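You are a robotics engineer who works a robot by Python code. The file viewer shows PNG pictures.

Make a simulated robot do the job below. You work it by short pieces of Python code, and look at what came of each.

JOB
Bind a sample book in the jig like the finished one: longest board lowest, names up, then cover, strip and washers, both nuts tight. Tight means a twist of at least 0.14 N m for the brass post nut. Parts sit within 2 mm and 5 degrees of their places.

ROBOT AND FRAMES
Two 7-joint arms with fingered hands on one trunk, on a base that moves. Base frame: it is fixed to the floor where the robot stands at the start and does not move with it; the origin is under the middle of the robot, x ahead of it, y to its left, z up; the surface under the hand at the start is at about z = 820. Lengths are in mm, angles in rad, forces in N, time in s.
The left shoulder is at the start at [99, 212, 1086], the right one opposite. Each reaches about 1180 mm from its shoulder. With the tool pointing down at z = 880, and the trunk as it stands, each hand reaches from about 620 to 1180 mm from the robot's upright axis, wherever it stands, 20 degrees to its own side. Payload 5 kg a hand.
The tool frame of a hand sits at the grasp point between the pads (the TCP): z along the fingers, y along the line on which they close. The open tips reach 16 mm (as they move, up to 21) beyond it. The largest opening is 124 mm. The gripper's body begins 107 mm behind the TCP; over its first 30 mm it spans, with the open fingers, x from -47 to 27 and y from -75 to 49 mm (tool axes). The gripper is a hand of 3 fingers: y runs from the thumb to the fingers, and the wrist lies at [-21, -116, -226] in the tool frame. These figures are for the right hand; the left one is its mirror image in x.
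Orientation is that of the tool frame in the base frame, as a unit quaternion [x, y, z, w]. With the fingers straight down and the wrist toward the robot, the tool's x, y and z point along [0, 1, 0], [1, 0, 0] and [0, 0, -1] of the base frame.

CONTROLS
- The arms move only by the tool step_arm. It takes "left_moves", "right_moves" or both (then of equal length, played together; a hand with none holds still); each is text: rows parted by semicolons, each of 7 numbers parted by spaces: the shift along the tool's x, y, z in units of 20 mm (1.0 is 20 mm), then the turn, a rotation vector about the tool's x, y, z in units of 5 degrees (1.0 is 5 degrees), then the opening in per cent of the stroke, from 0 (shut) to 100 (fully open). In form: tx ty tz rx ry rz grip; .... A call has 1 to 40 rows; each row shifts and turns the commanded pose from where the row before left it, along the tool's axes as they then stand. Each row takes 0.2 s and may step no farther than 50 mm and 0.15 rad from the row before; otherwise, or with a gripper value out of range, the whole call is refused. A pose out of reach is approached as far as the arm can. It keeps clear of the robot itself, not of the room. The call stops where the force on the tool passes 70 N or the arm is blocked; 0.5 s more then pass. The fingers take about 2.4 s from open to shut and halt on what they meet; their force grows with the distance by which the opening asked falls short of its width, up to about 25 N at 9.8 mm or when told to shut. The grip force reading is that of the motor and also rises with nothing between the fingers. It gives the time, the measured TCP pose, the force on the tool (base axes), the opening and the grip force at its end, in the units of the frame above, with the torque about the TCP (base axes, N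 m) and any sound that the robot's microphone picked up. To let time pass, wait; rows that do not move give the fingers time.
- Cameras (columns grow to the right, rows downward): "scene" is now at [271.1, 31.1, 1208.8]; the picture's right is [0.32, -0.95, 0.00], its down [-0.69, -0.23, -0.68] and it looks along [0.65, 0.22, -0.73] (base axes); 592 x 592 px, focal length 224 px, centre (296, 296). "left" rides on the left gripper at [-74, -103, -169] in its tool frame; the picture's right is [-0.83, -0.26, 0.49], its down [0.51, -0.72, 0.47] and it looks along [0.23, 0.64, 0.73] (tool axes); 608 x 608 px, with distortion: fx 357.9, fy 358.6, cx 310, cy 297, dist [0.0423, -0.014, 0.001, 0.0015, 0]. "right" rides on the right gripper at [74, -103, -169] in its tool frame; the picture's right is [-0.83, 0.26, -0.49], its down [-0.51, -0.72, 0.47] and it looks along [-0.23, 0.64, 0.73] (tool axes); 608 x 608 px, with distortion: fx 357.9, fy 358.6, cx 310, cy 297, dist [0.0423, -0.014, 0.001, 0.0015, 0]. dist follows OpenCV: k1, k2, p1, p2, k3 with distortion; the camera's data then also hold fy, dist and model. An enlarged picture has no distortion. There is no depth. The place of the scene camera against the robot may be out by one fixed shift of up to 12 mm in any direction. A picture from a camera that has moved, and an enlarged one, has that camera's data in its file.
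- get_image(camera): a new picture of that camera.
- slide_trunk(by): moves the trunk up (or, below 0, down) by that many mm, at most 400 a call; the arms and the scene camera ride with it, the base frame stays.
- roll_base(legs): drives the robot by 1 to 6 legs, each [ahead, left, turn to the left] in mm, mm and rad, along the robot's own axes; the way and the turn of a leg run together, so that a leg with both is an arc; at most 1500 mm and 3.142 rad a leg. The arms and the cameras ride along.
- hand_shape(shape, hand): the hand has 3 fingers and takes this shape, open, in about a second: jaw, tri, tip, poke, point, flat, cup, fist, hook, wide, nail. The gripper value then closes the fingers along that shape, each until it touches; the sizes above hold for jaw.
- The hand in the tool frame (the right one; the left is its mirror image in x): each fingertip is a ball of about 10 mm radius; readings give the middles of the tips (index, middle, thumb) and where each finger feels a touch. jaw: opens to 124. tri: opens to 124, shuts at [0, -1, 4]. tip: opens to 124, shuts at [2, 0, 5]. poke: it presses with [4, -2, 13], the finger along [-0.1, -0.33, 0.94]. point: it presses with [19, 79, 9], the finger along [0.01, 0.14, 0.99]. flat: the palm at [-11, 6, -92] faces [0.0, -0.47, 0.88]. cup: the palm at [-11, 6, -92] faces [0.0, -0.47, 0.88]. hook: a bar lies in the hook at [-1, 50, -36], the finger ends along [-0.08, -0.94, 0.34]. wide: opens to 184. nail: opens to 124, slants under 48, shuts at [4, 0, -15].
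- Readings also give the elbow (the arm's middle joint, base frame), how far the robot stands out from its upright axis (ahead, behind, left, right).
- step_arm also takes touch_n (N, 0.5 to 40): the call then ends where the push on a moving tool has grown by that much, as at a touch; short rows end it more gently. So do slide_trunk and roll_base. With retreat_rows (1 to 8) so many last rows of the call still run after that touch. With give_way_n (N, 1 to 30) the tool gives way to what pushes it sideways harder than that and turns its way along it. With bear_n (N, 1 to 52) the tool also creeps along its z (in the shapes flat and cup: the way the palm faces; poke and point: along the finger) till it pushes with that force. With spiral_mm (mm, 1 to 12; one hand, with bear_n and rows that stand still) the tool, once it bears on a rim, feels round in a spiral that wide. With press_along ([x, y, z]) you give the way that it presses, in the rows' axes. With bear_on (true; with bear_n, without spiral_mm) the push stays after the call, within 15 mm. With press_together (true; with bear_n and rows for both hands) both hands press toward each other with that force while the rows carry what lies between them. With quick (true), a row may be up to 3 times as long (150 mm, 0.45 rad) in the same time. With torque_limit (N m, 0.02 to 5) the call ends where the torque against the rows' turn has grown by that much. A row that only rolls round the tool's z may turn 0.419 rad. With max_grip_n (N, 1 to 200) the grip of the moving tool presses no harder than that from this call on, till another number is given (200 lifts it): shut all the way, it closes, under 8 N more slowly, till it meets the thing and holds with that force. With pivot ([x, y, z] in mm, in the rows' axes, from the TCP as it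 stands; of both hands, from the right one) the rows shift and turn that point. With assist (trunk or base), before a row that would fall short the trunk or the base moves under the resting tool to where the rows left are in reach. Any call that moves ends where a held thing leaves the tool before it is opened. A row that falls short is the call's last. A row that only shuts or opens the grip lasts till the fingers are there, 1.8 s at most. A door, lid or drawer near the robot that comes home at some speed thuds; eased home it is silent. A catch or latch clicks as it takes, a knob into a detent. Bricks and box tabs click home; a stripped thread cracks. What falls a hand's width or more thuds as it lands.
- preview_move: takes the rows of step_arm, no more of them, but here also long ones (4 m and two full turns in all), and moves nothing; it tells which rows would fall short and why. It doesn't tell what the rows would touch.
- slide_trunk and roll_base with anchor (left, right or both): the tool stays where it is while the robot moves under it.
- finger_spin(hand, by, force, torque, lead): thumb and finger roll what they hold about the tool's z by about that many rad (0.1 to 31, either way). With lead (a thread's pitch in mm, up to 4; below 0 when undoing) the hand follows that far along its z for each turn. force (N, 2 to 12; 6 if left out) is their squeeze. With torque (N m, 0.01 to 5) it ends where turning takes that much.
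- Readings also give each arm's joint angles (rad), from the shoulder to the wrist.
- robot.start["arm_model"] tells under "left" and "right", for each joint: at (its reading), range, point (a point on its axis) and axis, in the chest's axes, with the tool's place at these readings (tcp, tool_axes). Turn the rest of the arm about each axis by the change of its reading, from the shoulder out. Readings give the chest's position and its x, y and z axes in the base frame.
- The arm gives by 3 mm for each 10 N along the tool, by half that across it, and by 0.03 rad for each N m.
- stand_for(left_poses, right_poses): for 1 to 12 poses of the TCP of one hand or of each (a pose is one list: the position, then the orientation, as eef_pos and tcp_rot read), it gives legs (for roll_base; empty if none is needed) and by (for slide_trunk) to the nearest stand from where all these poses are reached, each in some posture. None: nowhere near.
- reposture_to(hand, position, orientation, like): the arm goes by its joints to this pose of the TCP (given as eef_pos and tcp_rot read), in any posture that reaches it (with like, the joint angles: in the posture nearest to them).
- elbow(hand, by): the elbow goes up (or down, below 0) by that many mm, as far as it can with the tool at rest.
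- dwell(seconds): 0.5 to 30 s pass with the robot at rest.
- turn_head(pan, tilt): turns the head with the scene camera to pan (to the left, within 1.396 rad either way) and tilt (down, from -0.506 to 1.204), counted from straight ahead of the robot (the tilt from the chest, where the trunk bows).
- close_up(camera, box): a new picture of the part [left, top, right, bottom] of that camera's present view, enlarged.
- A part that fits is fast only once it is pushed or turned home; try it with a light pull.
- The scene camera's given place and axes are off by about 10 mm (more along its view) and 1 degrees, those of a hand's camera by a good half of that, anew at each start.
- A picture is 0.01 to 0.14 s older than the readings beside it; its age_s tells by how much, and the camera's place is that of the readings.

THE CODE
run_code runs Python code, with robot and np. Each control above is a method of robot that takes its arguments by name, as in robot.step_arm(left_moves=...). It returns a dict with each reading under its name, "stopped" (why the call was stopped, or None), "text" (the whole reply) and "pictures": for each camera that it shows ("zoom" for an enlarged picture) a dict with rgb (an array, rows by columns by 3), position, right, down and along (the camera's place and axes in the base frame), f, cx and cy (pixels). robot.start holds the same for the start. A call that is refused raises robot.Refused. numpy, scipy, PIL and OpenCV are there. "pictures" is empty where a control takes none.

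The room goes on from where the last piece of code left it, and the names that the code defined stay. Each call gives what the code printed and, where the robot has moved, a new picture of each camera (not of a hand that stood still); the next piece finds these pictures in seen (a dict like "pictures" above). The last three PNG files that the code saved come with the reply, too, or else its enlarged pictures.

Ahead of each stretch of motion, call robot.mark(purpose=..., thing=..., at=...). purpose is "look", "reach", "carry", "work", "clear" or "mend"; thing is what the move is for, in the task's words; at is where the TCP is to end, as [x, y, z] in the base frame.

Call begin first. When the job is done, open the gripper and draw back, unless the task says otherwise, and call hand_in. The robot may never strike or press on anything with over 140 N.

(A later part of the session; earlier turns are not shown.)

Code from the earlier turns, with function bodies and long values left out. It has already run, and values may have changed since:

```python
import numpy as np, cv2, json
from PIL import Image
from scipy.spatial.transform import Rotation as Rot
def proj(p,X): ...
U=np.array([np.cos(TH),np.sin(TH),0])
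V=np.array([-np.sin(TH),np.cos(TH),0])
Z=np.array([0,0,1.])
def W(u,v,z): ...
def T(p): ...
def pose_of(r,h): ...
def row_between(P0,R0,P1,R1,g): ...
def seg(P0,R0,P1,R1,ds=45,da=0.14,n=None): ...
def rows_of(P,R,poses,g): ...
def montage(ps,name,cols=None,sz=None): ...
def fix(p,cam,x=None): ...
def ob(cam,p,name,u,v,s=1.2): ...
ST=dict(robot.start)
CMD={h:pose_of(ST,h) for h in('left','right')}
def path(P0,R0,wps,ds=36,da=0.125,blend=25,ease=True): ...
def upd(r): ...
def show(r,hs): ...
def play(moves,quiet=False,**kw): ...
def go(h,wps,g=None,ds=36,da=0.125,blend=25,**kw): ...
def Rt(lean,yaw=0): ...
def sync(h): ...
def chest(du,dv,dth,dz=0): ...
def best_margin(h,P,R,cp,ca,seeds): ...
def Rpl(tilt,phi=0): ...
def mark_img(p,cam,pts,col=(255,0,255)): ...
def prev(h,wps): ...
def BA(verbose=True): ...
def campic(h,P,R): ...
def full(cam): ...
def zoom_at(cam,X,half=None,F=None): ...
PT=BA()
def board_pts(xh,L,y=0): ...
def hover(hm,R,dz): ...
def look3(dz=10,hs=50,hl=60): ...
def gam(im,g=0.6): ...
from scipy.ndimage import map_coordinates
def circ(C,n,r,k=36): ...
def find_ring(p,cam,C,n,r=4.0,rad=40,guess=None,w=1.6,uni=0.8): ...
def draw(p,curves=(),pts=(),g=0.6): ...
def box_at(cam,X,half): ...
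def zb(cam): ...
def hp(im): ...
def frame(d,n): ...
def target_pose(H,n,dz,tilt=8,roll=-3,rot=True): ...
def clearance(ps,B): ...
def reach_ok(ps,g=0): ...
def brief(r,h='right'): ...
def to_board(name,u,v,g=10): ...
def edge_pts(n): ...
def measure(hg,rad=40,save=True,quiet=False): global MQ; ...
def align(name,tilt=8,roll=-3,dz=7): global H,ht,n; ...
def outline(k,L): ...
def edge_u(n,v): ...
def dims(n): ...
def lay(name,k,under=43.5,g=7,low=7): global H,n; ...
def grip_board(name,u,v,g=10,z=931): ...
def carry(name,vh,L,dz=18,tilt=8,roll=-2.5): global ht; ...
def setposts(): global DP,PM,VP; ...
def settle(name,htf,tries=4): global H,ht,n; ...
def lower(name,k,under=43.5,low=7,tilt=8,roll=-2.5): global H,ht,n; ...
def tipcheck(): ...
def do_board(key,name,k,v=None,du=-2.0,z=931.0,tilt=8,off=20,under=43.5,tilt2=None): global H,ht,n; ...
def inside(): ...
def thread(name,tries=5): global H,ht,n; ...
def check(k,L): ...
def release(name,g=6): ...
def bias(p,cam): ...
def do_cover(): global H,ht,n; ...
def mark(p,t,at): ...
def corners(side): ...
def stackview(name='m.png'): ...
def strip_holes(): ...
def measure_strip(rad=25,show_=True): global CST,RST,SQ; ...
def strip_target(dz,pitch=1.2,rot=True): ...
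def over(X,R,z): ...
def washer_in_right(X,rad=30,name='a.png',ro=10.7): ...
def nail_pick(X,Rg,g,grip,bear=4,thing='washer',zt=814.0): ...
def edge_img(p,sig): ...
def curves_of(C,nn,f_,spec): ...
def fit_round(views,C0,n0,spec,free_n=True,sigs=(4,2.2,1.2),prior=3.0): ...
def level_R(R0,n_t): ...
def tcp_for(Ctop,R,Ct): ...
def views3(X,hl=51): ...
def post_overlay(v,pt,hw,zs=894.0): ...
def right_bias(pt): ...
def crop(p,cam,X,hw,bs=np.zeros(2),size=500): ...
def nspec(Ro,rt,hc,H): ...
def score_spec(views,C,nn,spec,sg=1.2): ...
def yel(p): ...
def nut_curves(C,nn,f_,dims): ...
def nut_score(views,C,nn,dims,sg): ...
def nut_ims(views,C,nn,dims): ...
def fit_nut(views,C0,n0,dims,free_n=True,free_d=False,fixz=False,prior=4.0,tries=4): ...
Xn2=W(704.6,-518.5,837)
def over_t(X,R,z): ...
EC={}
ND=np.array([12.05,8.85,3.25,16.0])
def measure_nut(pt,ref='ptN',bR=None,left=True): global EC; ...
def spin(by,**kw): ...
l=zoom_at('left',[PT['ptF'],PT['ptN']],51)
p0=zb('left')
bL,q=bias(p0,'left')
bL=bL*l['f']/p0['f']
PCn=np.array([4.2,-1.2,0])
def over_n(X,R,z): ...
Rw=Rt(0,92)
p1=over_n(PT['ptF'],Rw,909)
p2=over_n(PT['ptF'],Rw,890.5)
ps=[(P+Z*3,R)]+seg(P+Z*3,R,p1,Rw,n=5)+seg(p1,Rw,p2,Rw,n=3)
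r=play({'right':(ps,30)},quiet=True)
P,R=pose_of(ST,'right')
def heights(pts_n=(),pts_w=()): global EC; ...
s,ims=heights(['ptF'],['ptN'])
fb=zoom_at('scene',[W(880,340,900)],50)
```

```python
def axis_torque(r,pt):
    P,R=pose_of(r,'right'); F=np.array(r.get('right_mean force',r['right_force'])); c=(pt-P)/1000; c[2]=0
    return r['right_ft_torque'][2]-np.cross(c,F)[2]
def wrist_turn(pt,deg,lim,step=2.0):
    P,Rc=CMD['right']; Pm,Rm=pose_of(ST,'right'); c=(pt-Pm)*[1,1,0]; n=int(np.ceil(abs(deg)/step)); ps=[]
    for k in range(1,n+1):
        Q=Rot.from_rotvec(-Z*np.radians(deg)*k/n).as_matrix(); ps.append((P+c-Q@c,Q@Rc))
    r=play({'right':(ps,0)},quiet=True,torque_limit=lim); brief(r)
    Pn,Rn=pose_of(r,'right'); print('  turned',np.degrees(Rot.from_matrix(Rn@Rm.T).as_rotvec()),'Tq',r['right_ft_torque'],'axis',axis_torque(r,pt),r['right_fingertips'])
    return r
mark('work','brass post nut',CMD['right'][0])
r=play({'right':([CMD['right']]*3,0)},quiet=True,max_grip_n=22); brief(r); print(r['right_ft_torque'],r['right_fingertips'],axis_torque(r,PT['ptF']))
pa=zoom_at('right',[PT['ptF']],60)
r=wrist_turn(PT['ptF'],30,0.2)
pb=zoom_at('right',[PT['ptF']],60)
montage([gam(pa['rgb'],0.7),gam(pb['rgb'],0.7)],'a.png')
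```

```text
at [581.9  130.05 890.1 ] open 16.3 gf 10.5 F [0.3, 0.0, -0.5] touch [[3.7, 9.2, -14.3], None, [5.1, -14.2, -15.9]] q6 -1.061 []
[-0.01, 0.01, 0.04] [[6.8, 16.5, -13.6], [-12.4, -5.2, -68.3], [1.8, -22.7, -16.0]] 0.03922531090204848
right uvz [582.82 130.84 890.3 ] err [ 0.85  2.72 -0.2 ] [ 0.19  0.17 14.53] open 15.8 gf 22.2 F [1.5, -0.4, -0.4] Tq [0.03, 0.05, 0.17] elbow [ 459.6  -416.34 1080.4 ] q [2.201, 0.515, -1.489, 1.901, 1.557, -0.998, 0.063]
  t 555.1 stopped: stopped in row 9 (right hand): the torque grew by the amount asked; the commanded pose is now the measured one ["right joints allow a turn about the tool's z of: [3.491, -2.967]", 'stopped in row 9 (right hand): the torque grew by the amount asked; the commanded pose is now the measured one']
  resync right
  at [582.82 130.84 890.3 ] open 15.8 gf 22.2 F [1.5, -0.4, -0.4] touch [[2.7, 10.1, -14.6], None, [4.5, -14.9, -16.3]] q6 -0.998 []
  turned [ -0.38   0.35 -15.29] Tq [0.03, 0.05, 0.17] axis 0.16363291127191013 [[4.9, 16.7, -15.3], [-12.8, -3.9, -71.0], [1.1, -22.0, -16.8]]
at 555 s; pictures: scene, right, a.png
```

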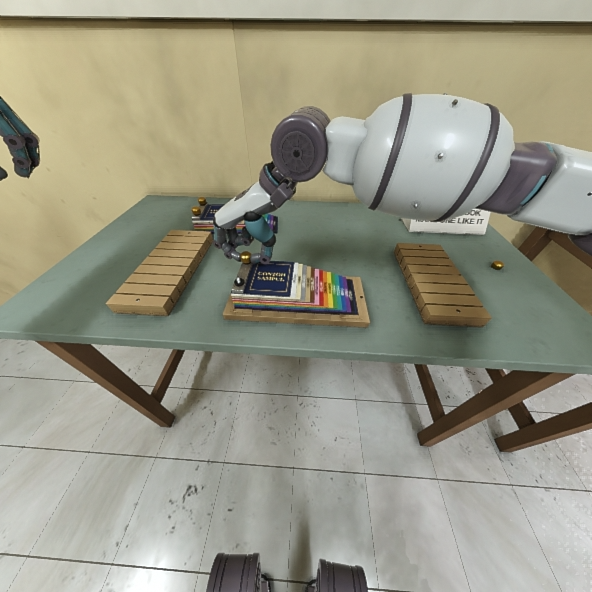

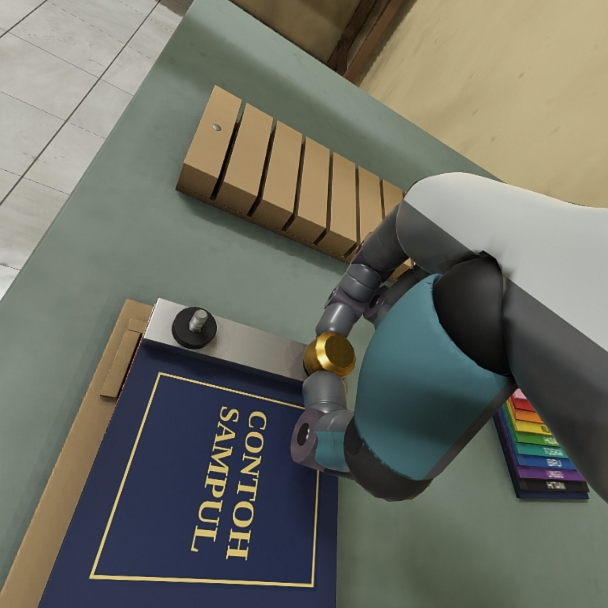

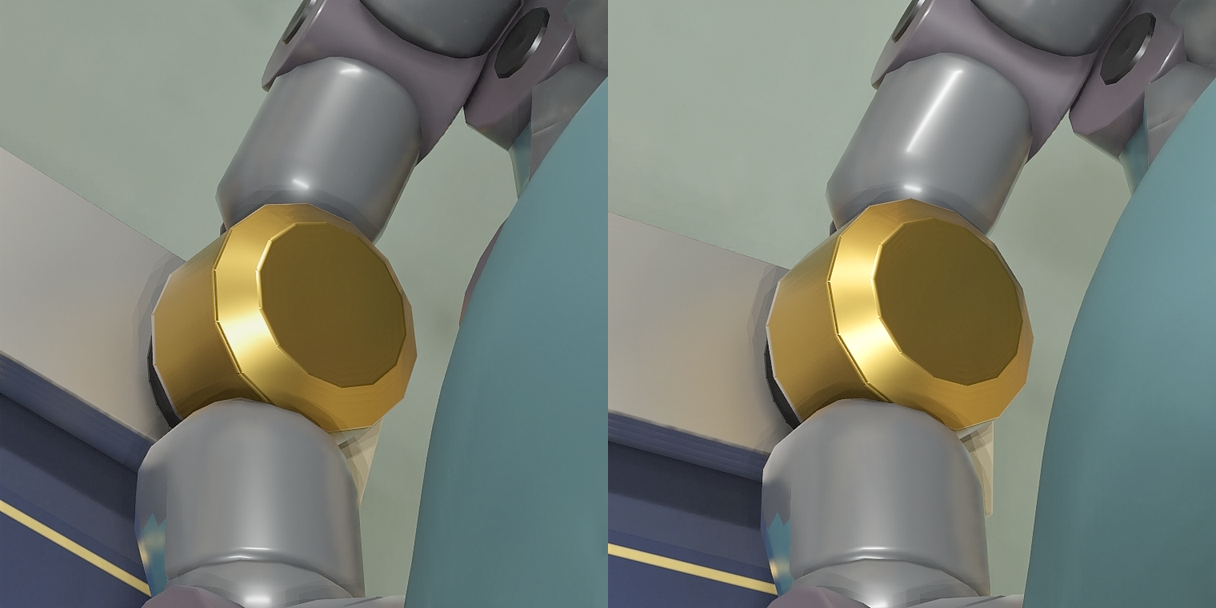

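```python
r=wrist_turn(PT['ptF'],8,0.06,step=1.0)
pc=zoom_at('right',[PT['ptF']],60)
tq=[]
for k in range(6):
    q=robot.get_image(camera='right'); tq.append(q.get('right_ft_torque'))
print(tq)
montage([gam(pb['rgb'],0.7),gam(pc['rgb'],0.7)],'a.png')
```

```text
right uvz [583.21 130.33 890.3 ] err [0.17 0.2  0.  ] [0.06 0.23 2.61] open 15.7 gf 22.0 F [0.6, -0.6, 0.0] Tq [0.06, 0.04, 0.25] elbow [ 459.2  -417.88 1082.7 ] q [2.21, 0.52, -1.499, 1.927, 1.487, -0.998, 0.195]
  t 557.7 stopped: stopped in row 7 (right hand): the torque grew by the amount asked; the commanded pose is now the measured one ["right joints allow a turn about the tool's z of: [2.793, -3.142]", 'stopped in row 7 (right hand): the torque grew by the amount asked; the commanded pose is now the measured one']
  resync right
  at [583.21 130.33 890.3 ] open 15.7 gf 22.0 F [0.6, -0.6, 0.0] touch [[3.9, 10.1, -15.7], None, [4.3, -15.0, -16.8]] q6 -0.998 []
  turned [-0.01  0.23 -5.39] Tq [0.06, 0.04, 0.25] axis 0.24546925229790303 [[4.9, 16.7, -15.3], [-12.8, -3.9, -71.0], [1.6, -21.7, -16.7]]
[None, None, None, None, None, None]
at 558 s; pictures: scene, right, a.png
```

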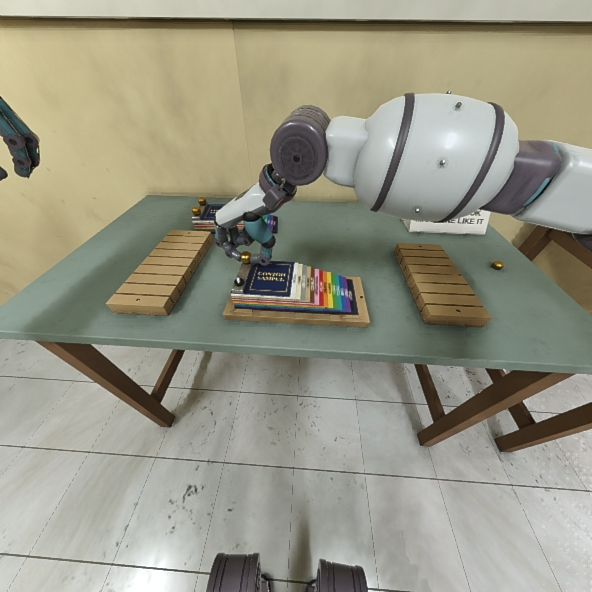

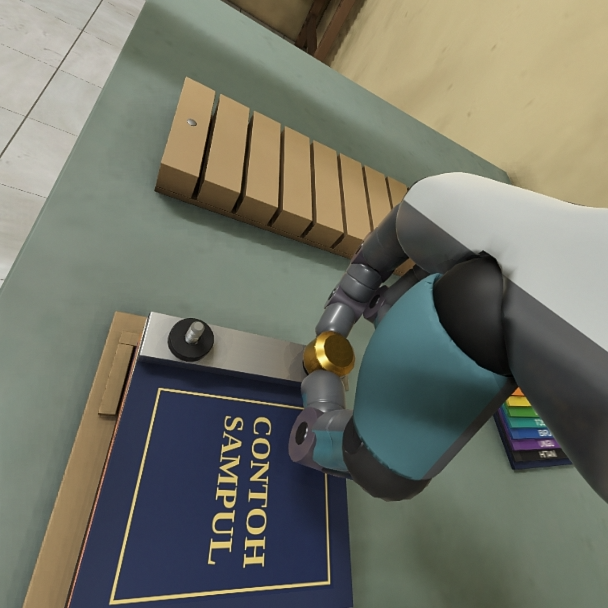

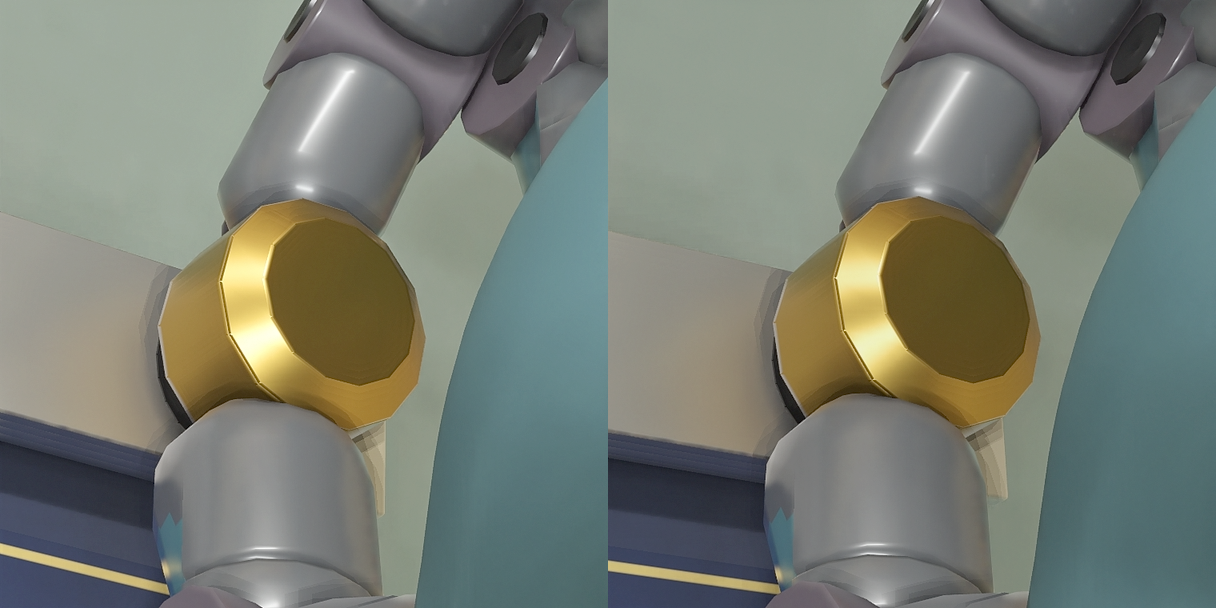

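```python
sync('right'); P,Rc=CMD['right']
mark('clear','brass post nut',P+Z*40)
Rg4=Rt(0,72)@Rot.from_rotvec([np.radians(-1.2),0,0]).as_matrix(); hov=over(Xn2,Rg4,843)
ps=path(P+Z*4,Rc,[(P+Z*55,Rc),(W(690,-450,930),Rg4),(hov+Z*35,Rg4),(hov,Rg4)],ds=40,blend=22)
reach_ok([(P+Z*4,Rc)]+ps,29); print([T(p_).round() for p_,_ in ps[:5]])
r=play({'right':([(P,Rc),(P+Z*4,Rc)],29)},quiet=True); brief(r)
mark('reach','brass post nut',hov)
r=play({'right':(ps,29)},quiet=True); brief(r); print(T(hov),r['right_ft_torque'])
p=zoom_at('right',[Xn2-Z*8],70); EC={}
C,nn,d,sc,ims=fit_nut([(p,'right',np.zeros(2),1.0)],Xn2,Z,ND,free_n=False,fixz=True); print(T(C),sc)
s,ims2=heights(['ptF'],['ptN'])
montage(ims+[gam(s['rgb'],0.7)],'a.png')
```

```text
[array([583., 130., 911.]), array([584., 124., 942.]), array([591.,  90., 944.]), array([597.,  53., 943.]), array([604.,  16., 942.])]
  at [581.68 130.83 893.6 ] open 38.1 gf 0.2 F [0.8, 0.0, 0.1] touch None q6 -1.005 []
  at [ 705.95 -518.16  845.6 ] open 37.9 gf 0.1 F [-0.1, 0.4, -1.0] touch None q6 -1.368 []
[ 708.52 -518.72  843.  ] [-0.01, -0.01, 0.0]
[ 704.18 -517.06  837.  ] 84.66655867766129
ptF nut top (np.float64(102.01866942888829), np.float64(916.6000000000013), -0.6)
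ptN washer top (np.float64(65.37989947214294), np.float64(899.8000000000011), -0.6)
ptF washer bottom (np.float64(22.51100817553688), np.float64(895.500000000001), -0.6)
at 564 s; pictures: scene, right, a.png
```

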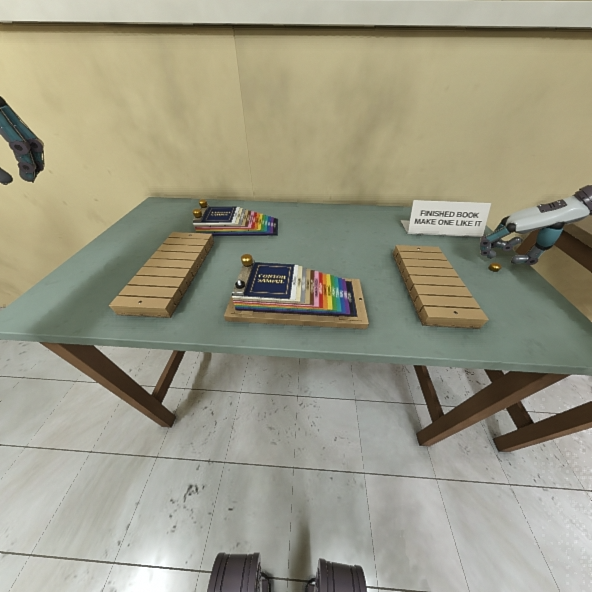

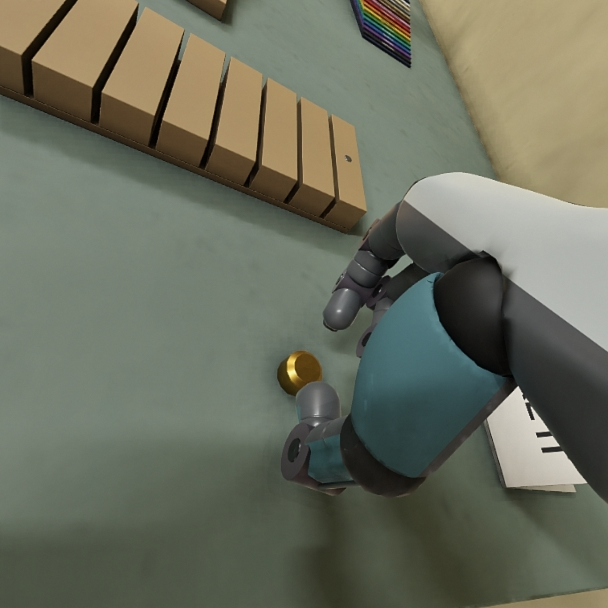

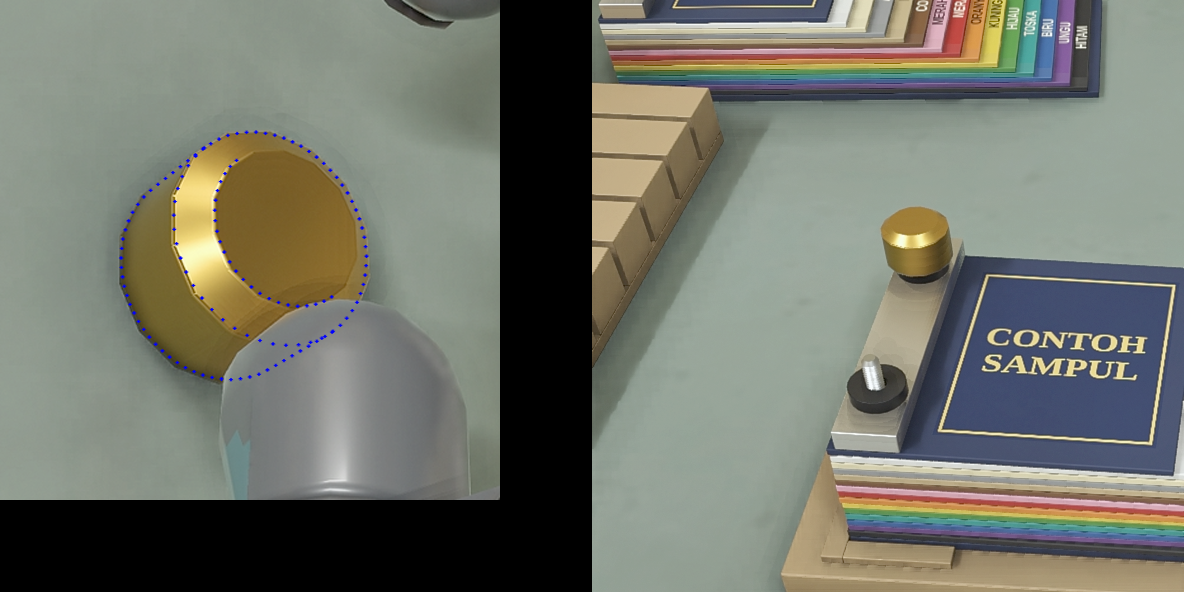

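```python
Xn=C.copy()
stackview()
```

```text
px per mm [17.7  -6.05]
at 564 s; pictures: m.png
```

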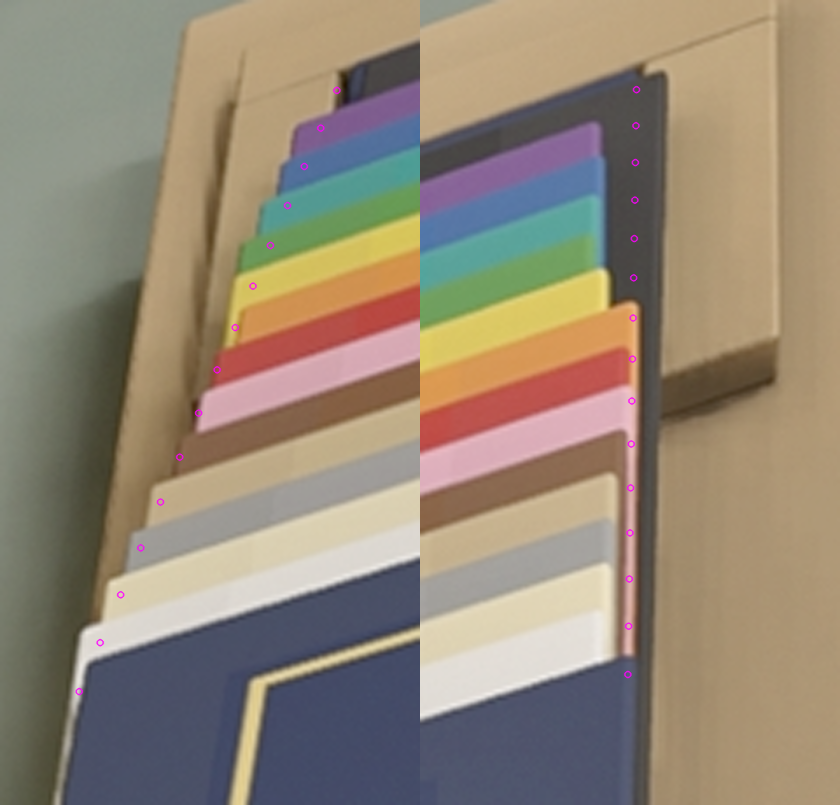

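```python
mark('reach','brass post nut',over(Xn,Rg4,814))
nail_pick(Xn,Rg4,29,10,bear=3,zt=813.0)
P,R=pose_of(ST,'right'); print([T(P+R@np.array(t)) for t in ST['right_fingertips']])
P,Rc=CMD['right']
mark('carry','brass post nut',P+Z*26)
r=play({'right':([(P+Z*4,Rc),(P+Z*11,Rc),(P+Z*19,Rc),(P+Z*26,Rc)],0)},quiet=True); brief(r); print(r['right_fingertips'])
P,R=pose_of(ST,'right'); C0=P+R@np.array([4.5,-1.0,-23]); EC={}
v2=[(zoom_at('right',[C0-Z*8],70),'right',np.zeros(2),1.0),(zoom_at('scene',[C0-Z*8],50),'scene',np.array([0.2,-0.25]),0.4)]
C,nn,d,sc,ims=fit_nut(v2,C0,Z,ND); print(T(C),T(nn),sc,'tool',R.T@(C-P),R.T@nn)
montage(ims,'a.png')
```

```text
right uvz [ 708.34 -519.3   815.3 ] err [ 0.24 -2.01  2.3 ] [-0.1  -0.16 -0.52] open 37.2 gf 0.1 F [0.3, -0.5, 0.2] Tq [0.01, -0.03, -0.01] elbow [ 247.69 -637.42 1042.6 ] q [1.962, 1.154, -1.321, 1.234, 2.1, -1.328, -1.262]
  t 566.4 stopped: stopped in row 6 (right hand): the force on the tool changed by as much as was asked; the commanded pose now lies on the row's line, as far along as the tool got ["right joints allow a turn about the tool's z of: [4.014, -1.92]", "stopped in row 6 (right hand): the force on the tool changed by as much as was asked; the commanded pose now lies on the row's line, as far along as the tool got"]
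  resync right
  at [ 708.34 -519.3   815.3 ] open 37.2 gf 0.1 F [0.3, -0.5, 0.2] touch [[8.8, 23.2, -3.8], None, None] q6 -1.328 []
  off [-0.24  2.01  0.  ]
  resync right
  resync right
  at [ 706.94 -519.14  815.5 ] open 19.9 gf 9.6 F [1.8, 0.4, 2.4] touch [[6.0, 11.1, -13.7], None, [3.8, -14.5, -16.0]] q6 -1.326 []
[[4.7, 17.9, -15.2], [-13.7, -3.0, -71.6], [2.7, -22.0, -17.5]]
[array([ 708.05, -500.95,  831.04]), array([ 718.28, -527.65,  887.07]), array([ 697.19, -539.43,  832.54])]
  at [ 708.49 -518.3   838.3 ] open 19.5 gf 4.8 F [-1.3, -0.3, -0.9] touch [[5.0, 10.8, -15.5], None, [4.8, -14.0, -16.9]] q6 -1.36 []
[[4.9, 17.7, -14.0], [-13.3, -4.8, -67.7], [2.7, -22.0, -17.5]]
[ 701.45 -520.63  862.45] [0.01 0.03 1.  ] 150.59628091464432 tool [  5.87  -3.95 -24.25] [-0.    0.05 -1.  ]
at 571 s; pictures: scene, right, a.png
```

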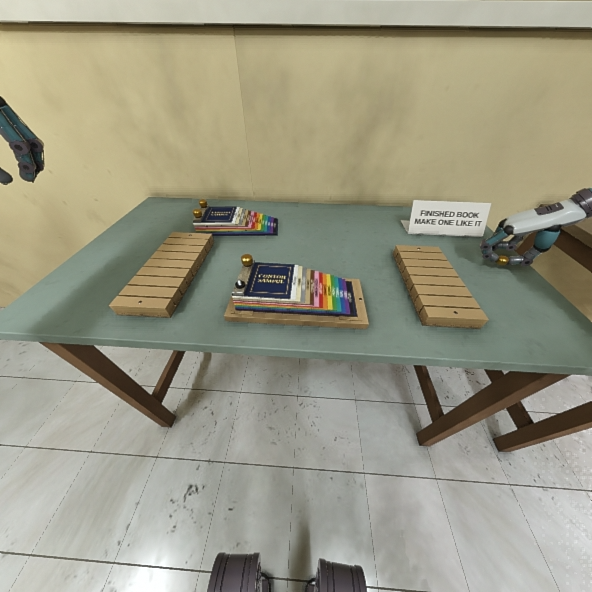

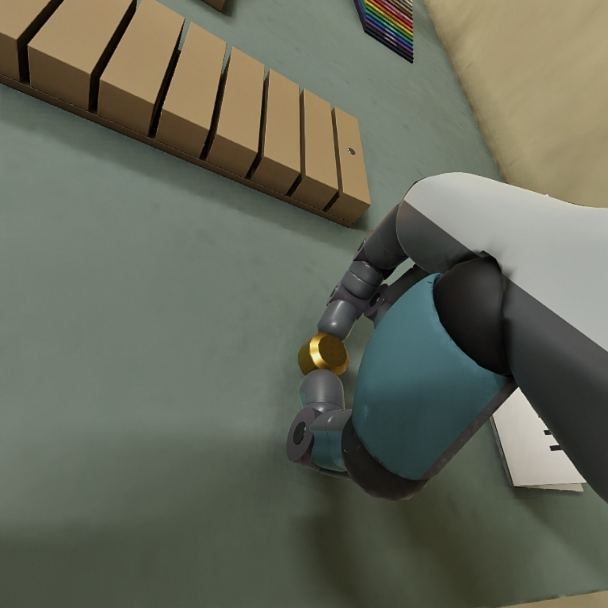

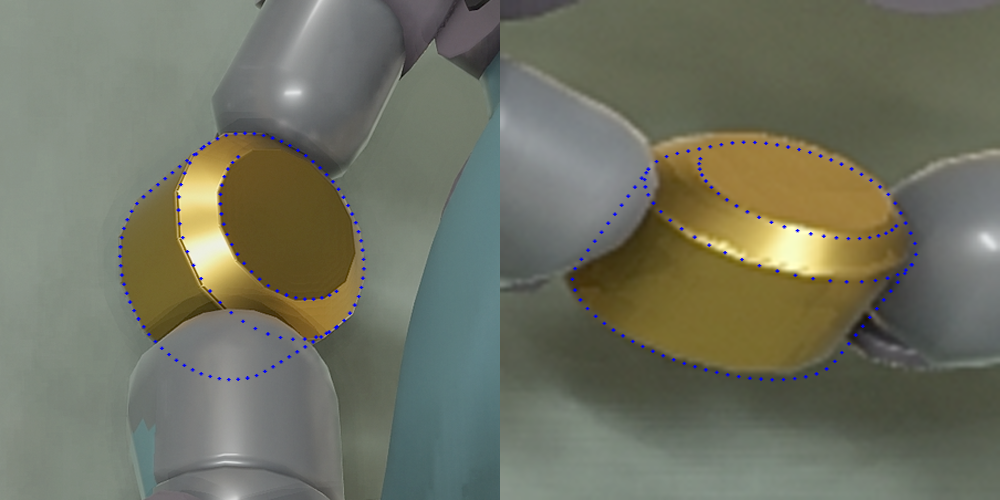

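```python
Ct=np.array([5.0,-2.0,-22.5]); nt=np.array([-0.005,0.045,-1.0]); nt/=np.linalg.norm(nt)
R1=level_R(Rt(0,82),nt); hov=tcp_for(PT['ptN']+Z*(16+7),R1,Ct)
sync('right'); P,R=CMD['right']
ps=path(P,R,[(W(695,-490,900),R),(hov+Z*22+U*10-V*55,R1),(hov,R1)],ds=34,blend=22)
print([T(p_).round() for p_,_ in ps]); reach_ok(ps)
mark('carry','brass post nut',hov)
r=play({'right':(ps,0)},quiet=True); brief(r); print(T(hov))
def right_bias_washer(pt,zt=899.2):
    p=zoom_at('right',[np.r_[pt[:2],zt]],75); Cw=np.r_[pt[:2],zt]; f_=fix(p,'right'); gx,gy=edge_img(p,1.5)
    cs=curves_of(Cw,Z,f_,[(0.4,10,'all'),(4.8,10,'front')]); best=[]
    for dx in np.arange(-24,24.1,1):
        for dy in np.arange(-24,24.1,1):
            tot=0
            for E,vis in cs:
                E=E+[dx,dy]; t=np.roll(E,-1,0)-np.roll(E,1,0); t/=np.linalg.norm(t,axis=1)[:,None]
                g=map_coordinates(gx,[E[:,1],E[:,0]],order=1)*t[:,1]-map_coordinates(gy,[E[:,1],E[:,0]],order=1)*t[:,0]
                tot+=np.tanh(np.abs(g[vis])/0.08).sum()
            best.append((tot,dx,dy))
    tot,dx,dy=max(best); b=np.array([dx,dy])
    im=draw(p,[E+b for E,v in cs]+[proj(f_,circ(Cw,Z,3.0))+b,proj(f_,circ(pt-Z*1.9,Z,3.0))+b],[],0.6); Image.fromarray(im).save('b.png')
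    return b/p['f']
bR=right_bias_washer(PT['ptN'])
C,nn,vs,vr=measure_nut(PT['ptN'],bR=bR)
P,R=pose_of(ST,'right')
C_,n_,d,sc,ims=fit_nut(vs[1:],C,nn,ND,tries=2); print('still cams only',T(C_-16*n_),T(n_))
```

```text
[array([ 706., -512.,  851.]), array([ 699., -499.,  880.]), array([ 692., -480.,  900.]), array([ 683., -450.,  902.]), array([ 673., -419.,  904.]), array([ 664., -388.,  906.]), array([ 655., -357.,  908.]), array([ 645., -326.,  910.]), array([ 636., -296.,  912.]), array([ 627., -265.,  913.]), array([ 617., -234.,  915.]), array([ 608., -203.,  917.]), array([ 598., -172.,  919.]), array([ 589., -141.,  921.]), array([ 580., -110.,  923.]), array([570., -80., 924.]), array([561., -49., 926.]), array([552., -18., 928.]), array([542.,  13., 930.]), array([533.,  44., 932.]), array([524.,  74., 932.]), array([518., 104., 922.]), array([515., 122., 915.]), array([513., 131., 912.])]
  at [509.59 129.64 912.4 ] open 18.6 gf 10.1 F [0.7, 0.2, -1.2] touch [[5.0, 11.1, -15.0], None, [5.3, -14.1, -17.6]] q6 -0.995 []
[513.07 130.81 911.73]
left bias [ 7.83 -6.78] 0.8083635568618774
bR [16.2   8.84] top [502.16 127.41 933.69] bottom [502.36 127.37 917.69] post [507.58 128.54 911.1 ] n [-0.01  0.    1.  ] 191 tool [  6.92  -2.33 -21.45] [ 0.01  0.04 -1.  ]
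still cams only [502.52 126.95 917.59] [-0.01  0.02  1.  ]
at 576 s; pictures: scene, right, b.png, a.png
```

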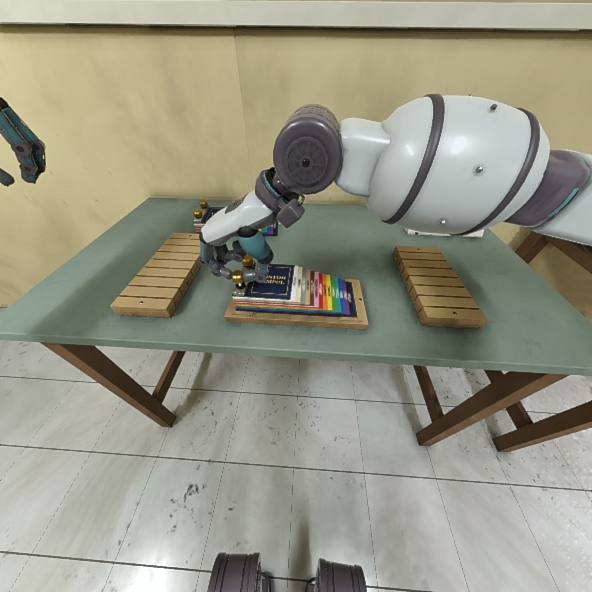

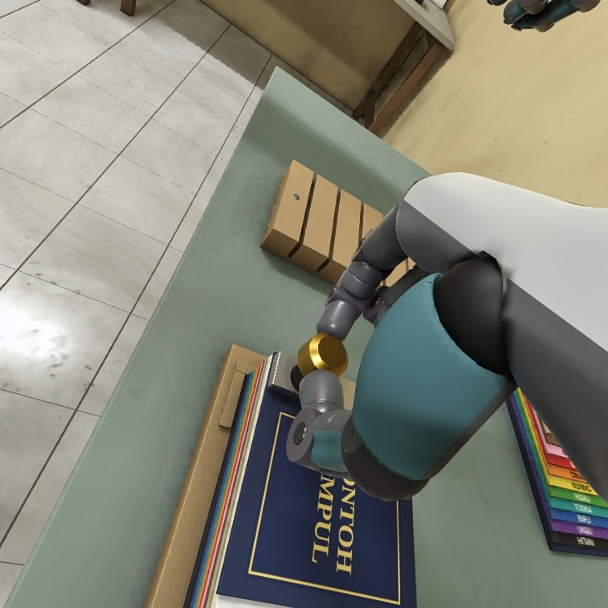

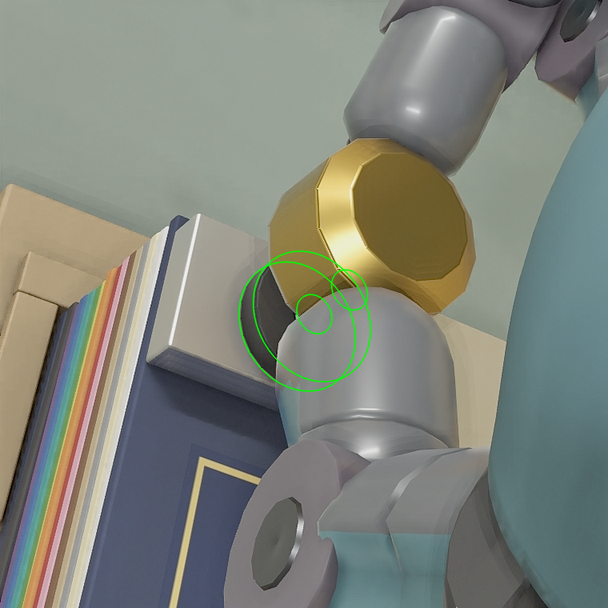

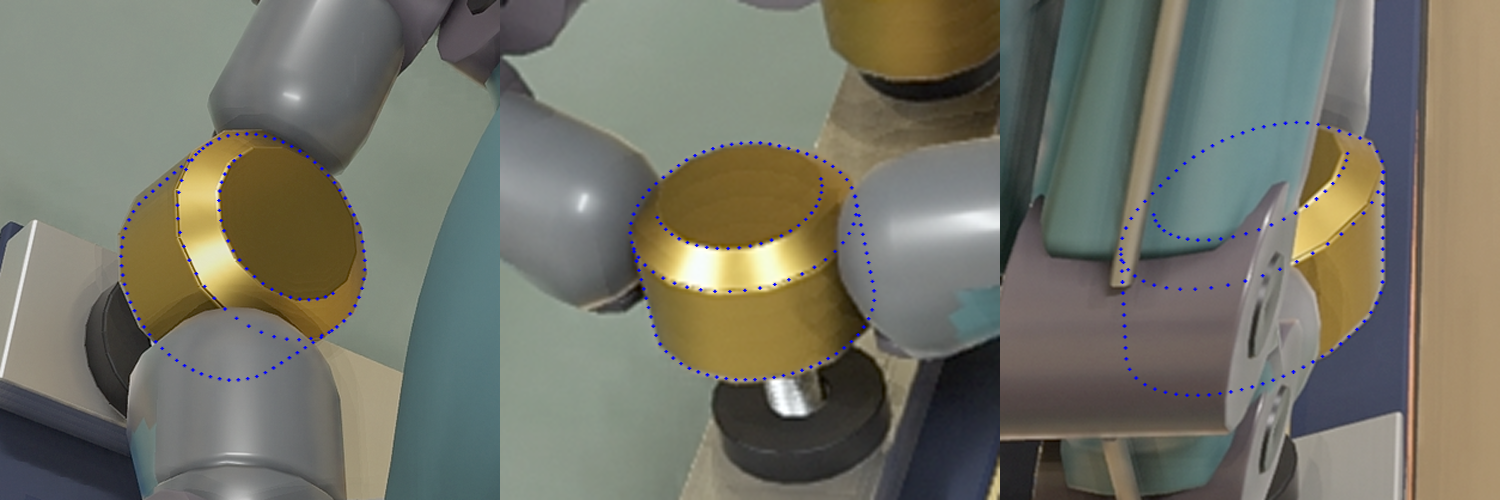

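```python
B=((C-16*nn)+(C_-16*n_))/2; Ct=np.array([5.8,-2.2,-22.0]); nt=R.T@Z
sync('right'); P,Rc=CMD['right']
d=(PT['ptN']-B)*[1,1,0]; p1=P+d-Z*5.0; print(T(d))
mark('carry','brass post nut',p1-Z*9)
r=play({'right':([(P+d*0.7-Z*1.5,Rc),(P+d-Z*3.5,Rc),(p1,Rc)],0)},quiet=True,touch_n=2); brief(r)
bR=right_bias_washer(PT['ptN'])
C,nn,vs,vr=measure_nut(PT['ptN'],bR=bR)
C_,n_,d,sc,ims=fit_nut(vs[1:],C,nn,ND,tries=2); print('still cams only',T(C_-16*n_),T(n_))
```

```text
[5.15 1.39 0.  ]
  at [514.57 130.11 906.2 ] open 18.6 gf 10.1 F [-0.3, 0.4, 0.0] touch [[5.2, 10.0, -14.5], None, [4.8, -13.9, -16.1]] q6 -0.99 []
left bias [ 7.81 -5.92] 0.796257495880127
bR [4.42 7.36] top [507.02 128.43 927.84] bottom [507.23 128.41 911.85] post [507.58 128.54 911.1 ] n [-0.01  0.    1.  ] 181 tool [  7.19  -1.78 -21.76] [ 0.01  0.04 -1.  ]
still cams only [507.31 128.04 911.77] [ 0.01 -0.    1.  ]
at 577 s; pictures: scene, right, b.png, a.png
```

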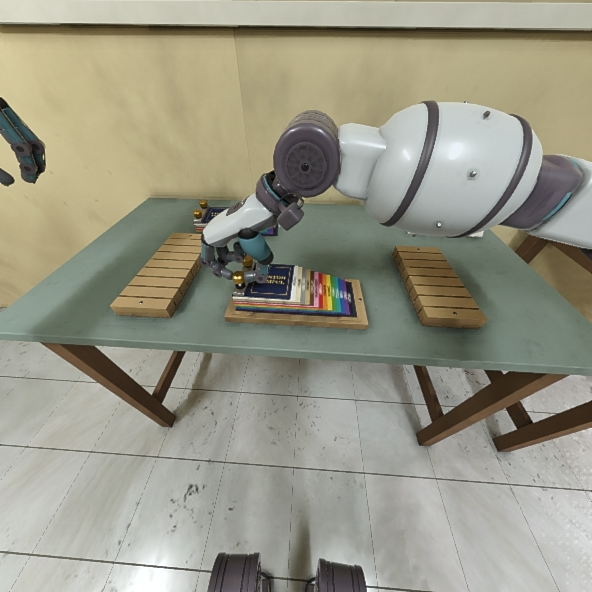

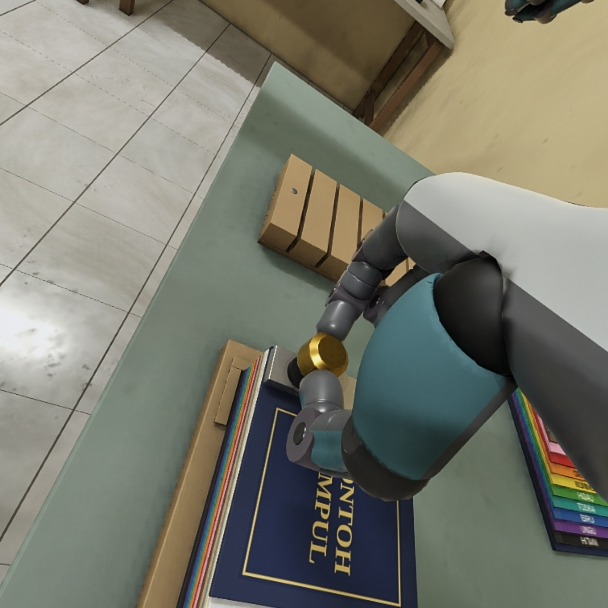

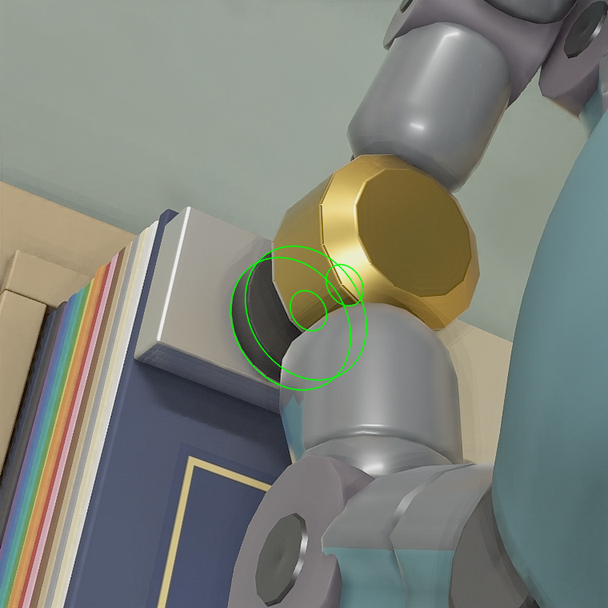

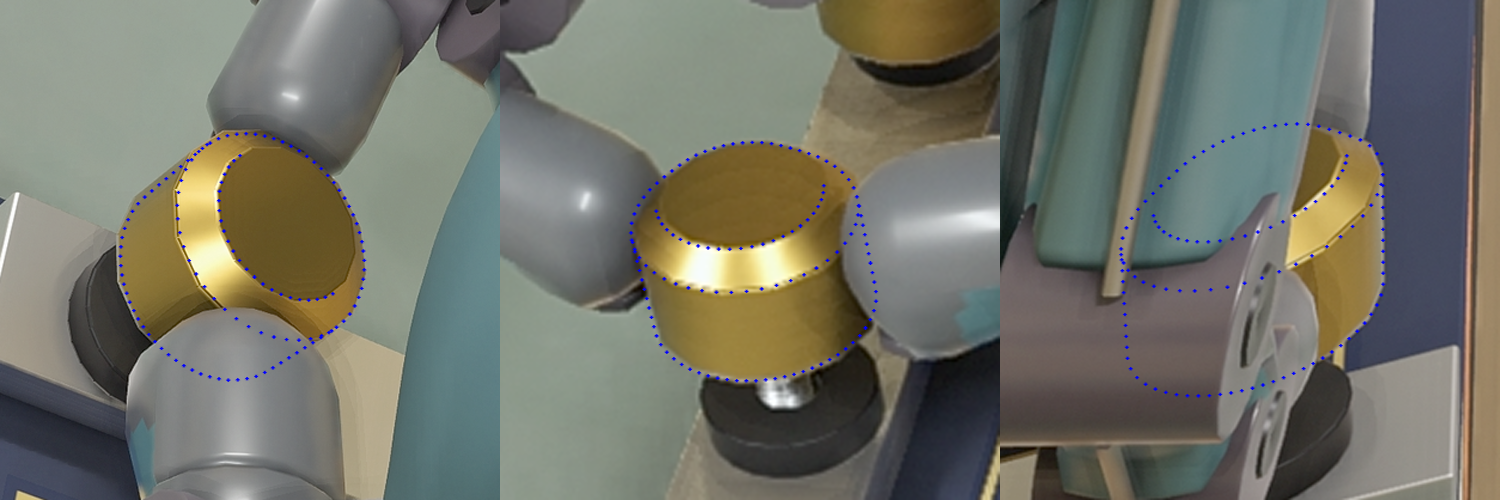

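```python
sync('right'); P,Rc=CMD['right']
p1=P+U*0.3+V*0.25-Z*1.0; p2=p1-Z*10
r=play({'right':([(p1,Rc)]+seg(p1,Rc,p2,Rc,n=9),0)},quiet=True,touch_n=2); brief(r); print(r['right_fingertips'])
P,R=pose_of(ST,'right'); Ct=R.T@(np.r_[PT['ptN'][:2],920]-P); EC={}
vs=views3(P+R@Ct-Z*10); C,nn,d,sc,ims=fit_nut(vs[1:],P+R@Ct,Z,ND,tries=3); print('top',T(C),'bottom',T(C-16*nn),T(nn),'tool',R.T@(C-P))
montage(ims+[gam(zoom_at('right',[C-Z*10],60)['rgb'],0.7)],'a.png')
```

```text
right uvz [513.78 128.25 899.1 ] err [-1.09 -2.11  3.9 ] [-0.15  0.17  0.16] open 18.4 gf 9.9 F [0.4, 0.3, 0.4] Tq [-0.04, 0.02, 0.02] elbow [ 448.35 -430.68 1073.6 ] q [2.149, 0.555, -1.452, 2.058, 1.524, -0.984, 0.075]
  t 579.4 stopped: stopped in row 10 (right hand): the force on the tool changed by as much as was asked; the commanded pose now lies on the row's line, as far along as the tool got ["right joints allow a turn about the tool's z of: [3.142, -3.142]", "stopped in row 10 (right hand): the force on the tool changed by as much as was asked; the commanded pose now lies on the row's line, as far along as the tool got"]
  resync right
  at [513.78 128.25 899.1 ] open 18.4 gf 9.9 F [0.4, 0.3, 0.4] touch [[5.3, 10.7, -14.9], None, [5.2, -14.6, -17.0]] q6 -0.984 []
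[[4.7, 18.8, -15.0], [-12.9, -2.8, -70.9], [2.7, -22.0, -17.5]]
left bias [ 8.42 -7.22] 0.8069687485694885
top [507.59 128.16 920.37] bottom [507.32 128.02 904.38] [0.02 0.01 1.  ] tool [  6.07  -0.03 -21.31]
at 579 s; pictures: scene, right, a.png
```

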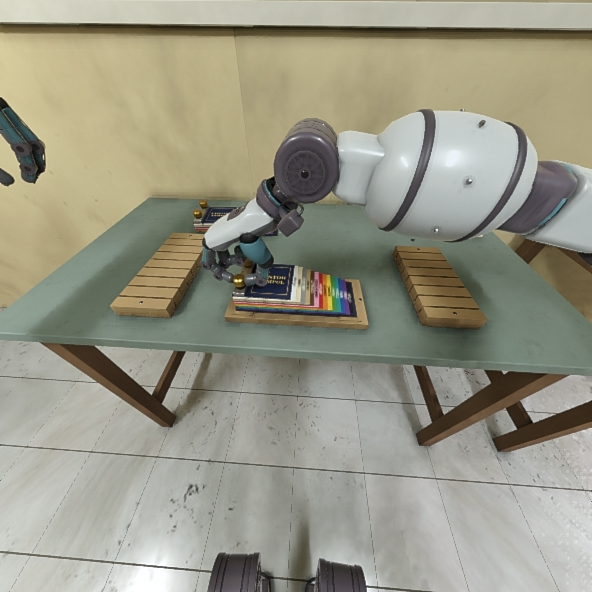

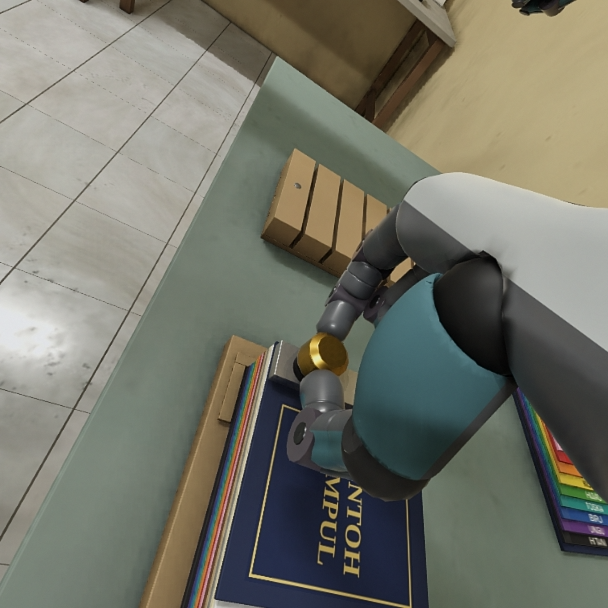

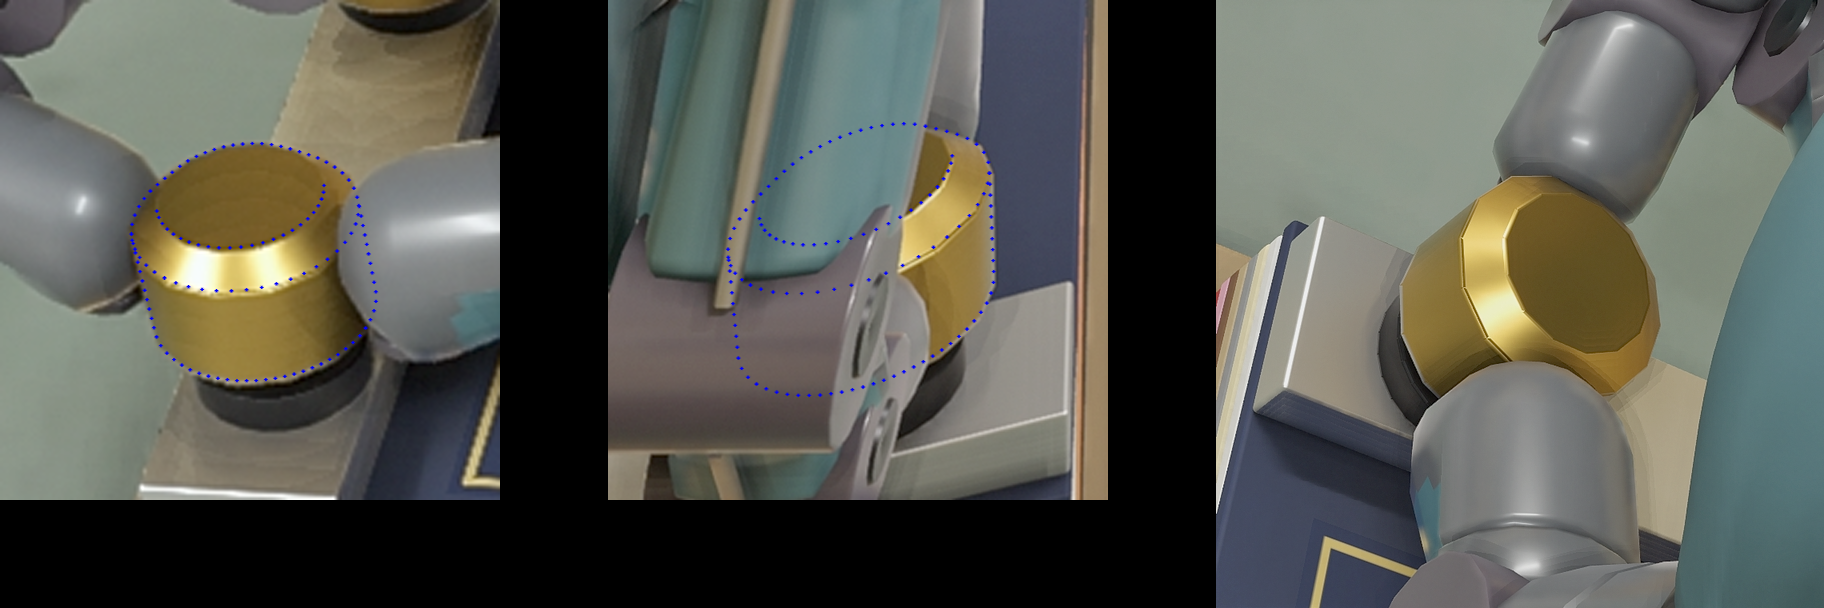

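```python
P,R=pose_of(ST,'right')
mark('work','brass post nut',P-Z*5)
r=spin(15.0,force=6,torque=0.06,lead=1.7); print(r['right_fingertips'])
s,ims=heights(['ptN'],[])
montage(ims+[gam(zoom_at('right',[PT['ptN']],60)['rgb'],0.7)],'a.png')
```

```text
t 629.0 stopped None ['fingers rolled: 14.975', 'strokes: 25'] Tq [0.0, -0.01, -0.01]
  at [513.48 130.7  893.9 ] open 23.9 gf 0.1 F [0.5, 0.6, 0.2] touch None q6 -0.983 []
[[13.3, 21.5, -13.6], [-13.2, -2.9, -60.7], [-5.2, -23.3, -16.3]]
ptN nut top (np.float64(101.30053043660628), np.float64(916.1000000000012), -0.3)
ptN washer bottom (np.float64(20.90242675746284), np.float64(894.1000000000007), -0.6)
at 629 s; pictures: scene, right, a.png
```

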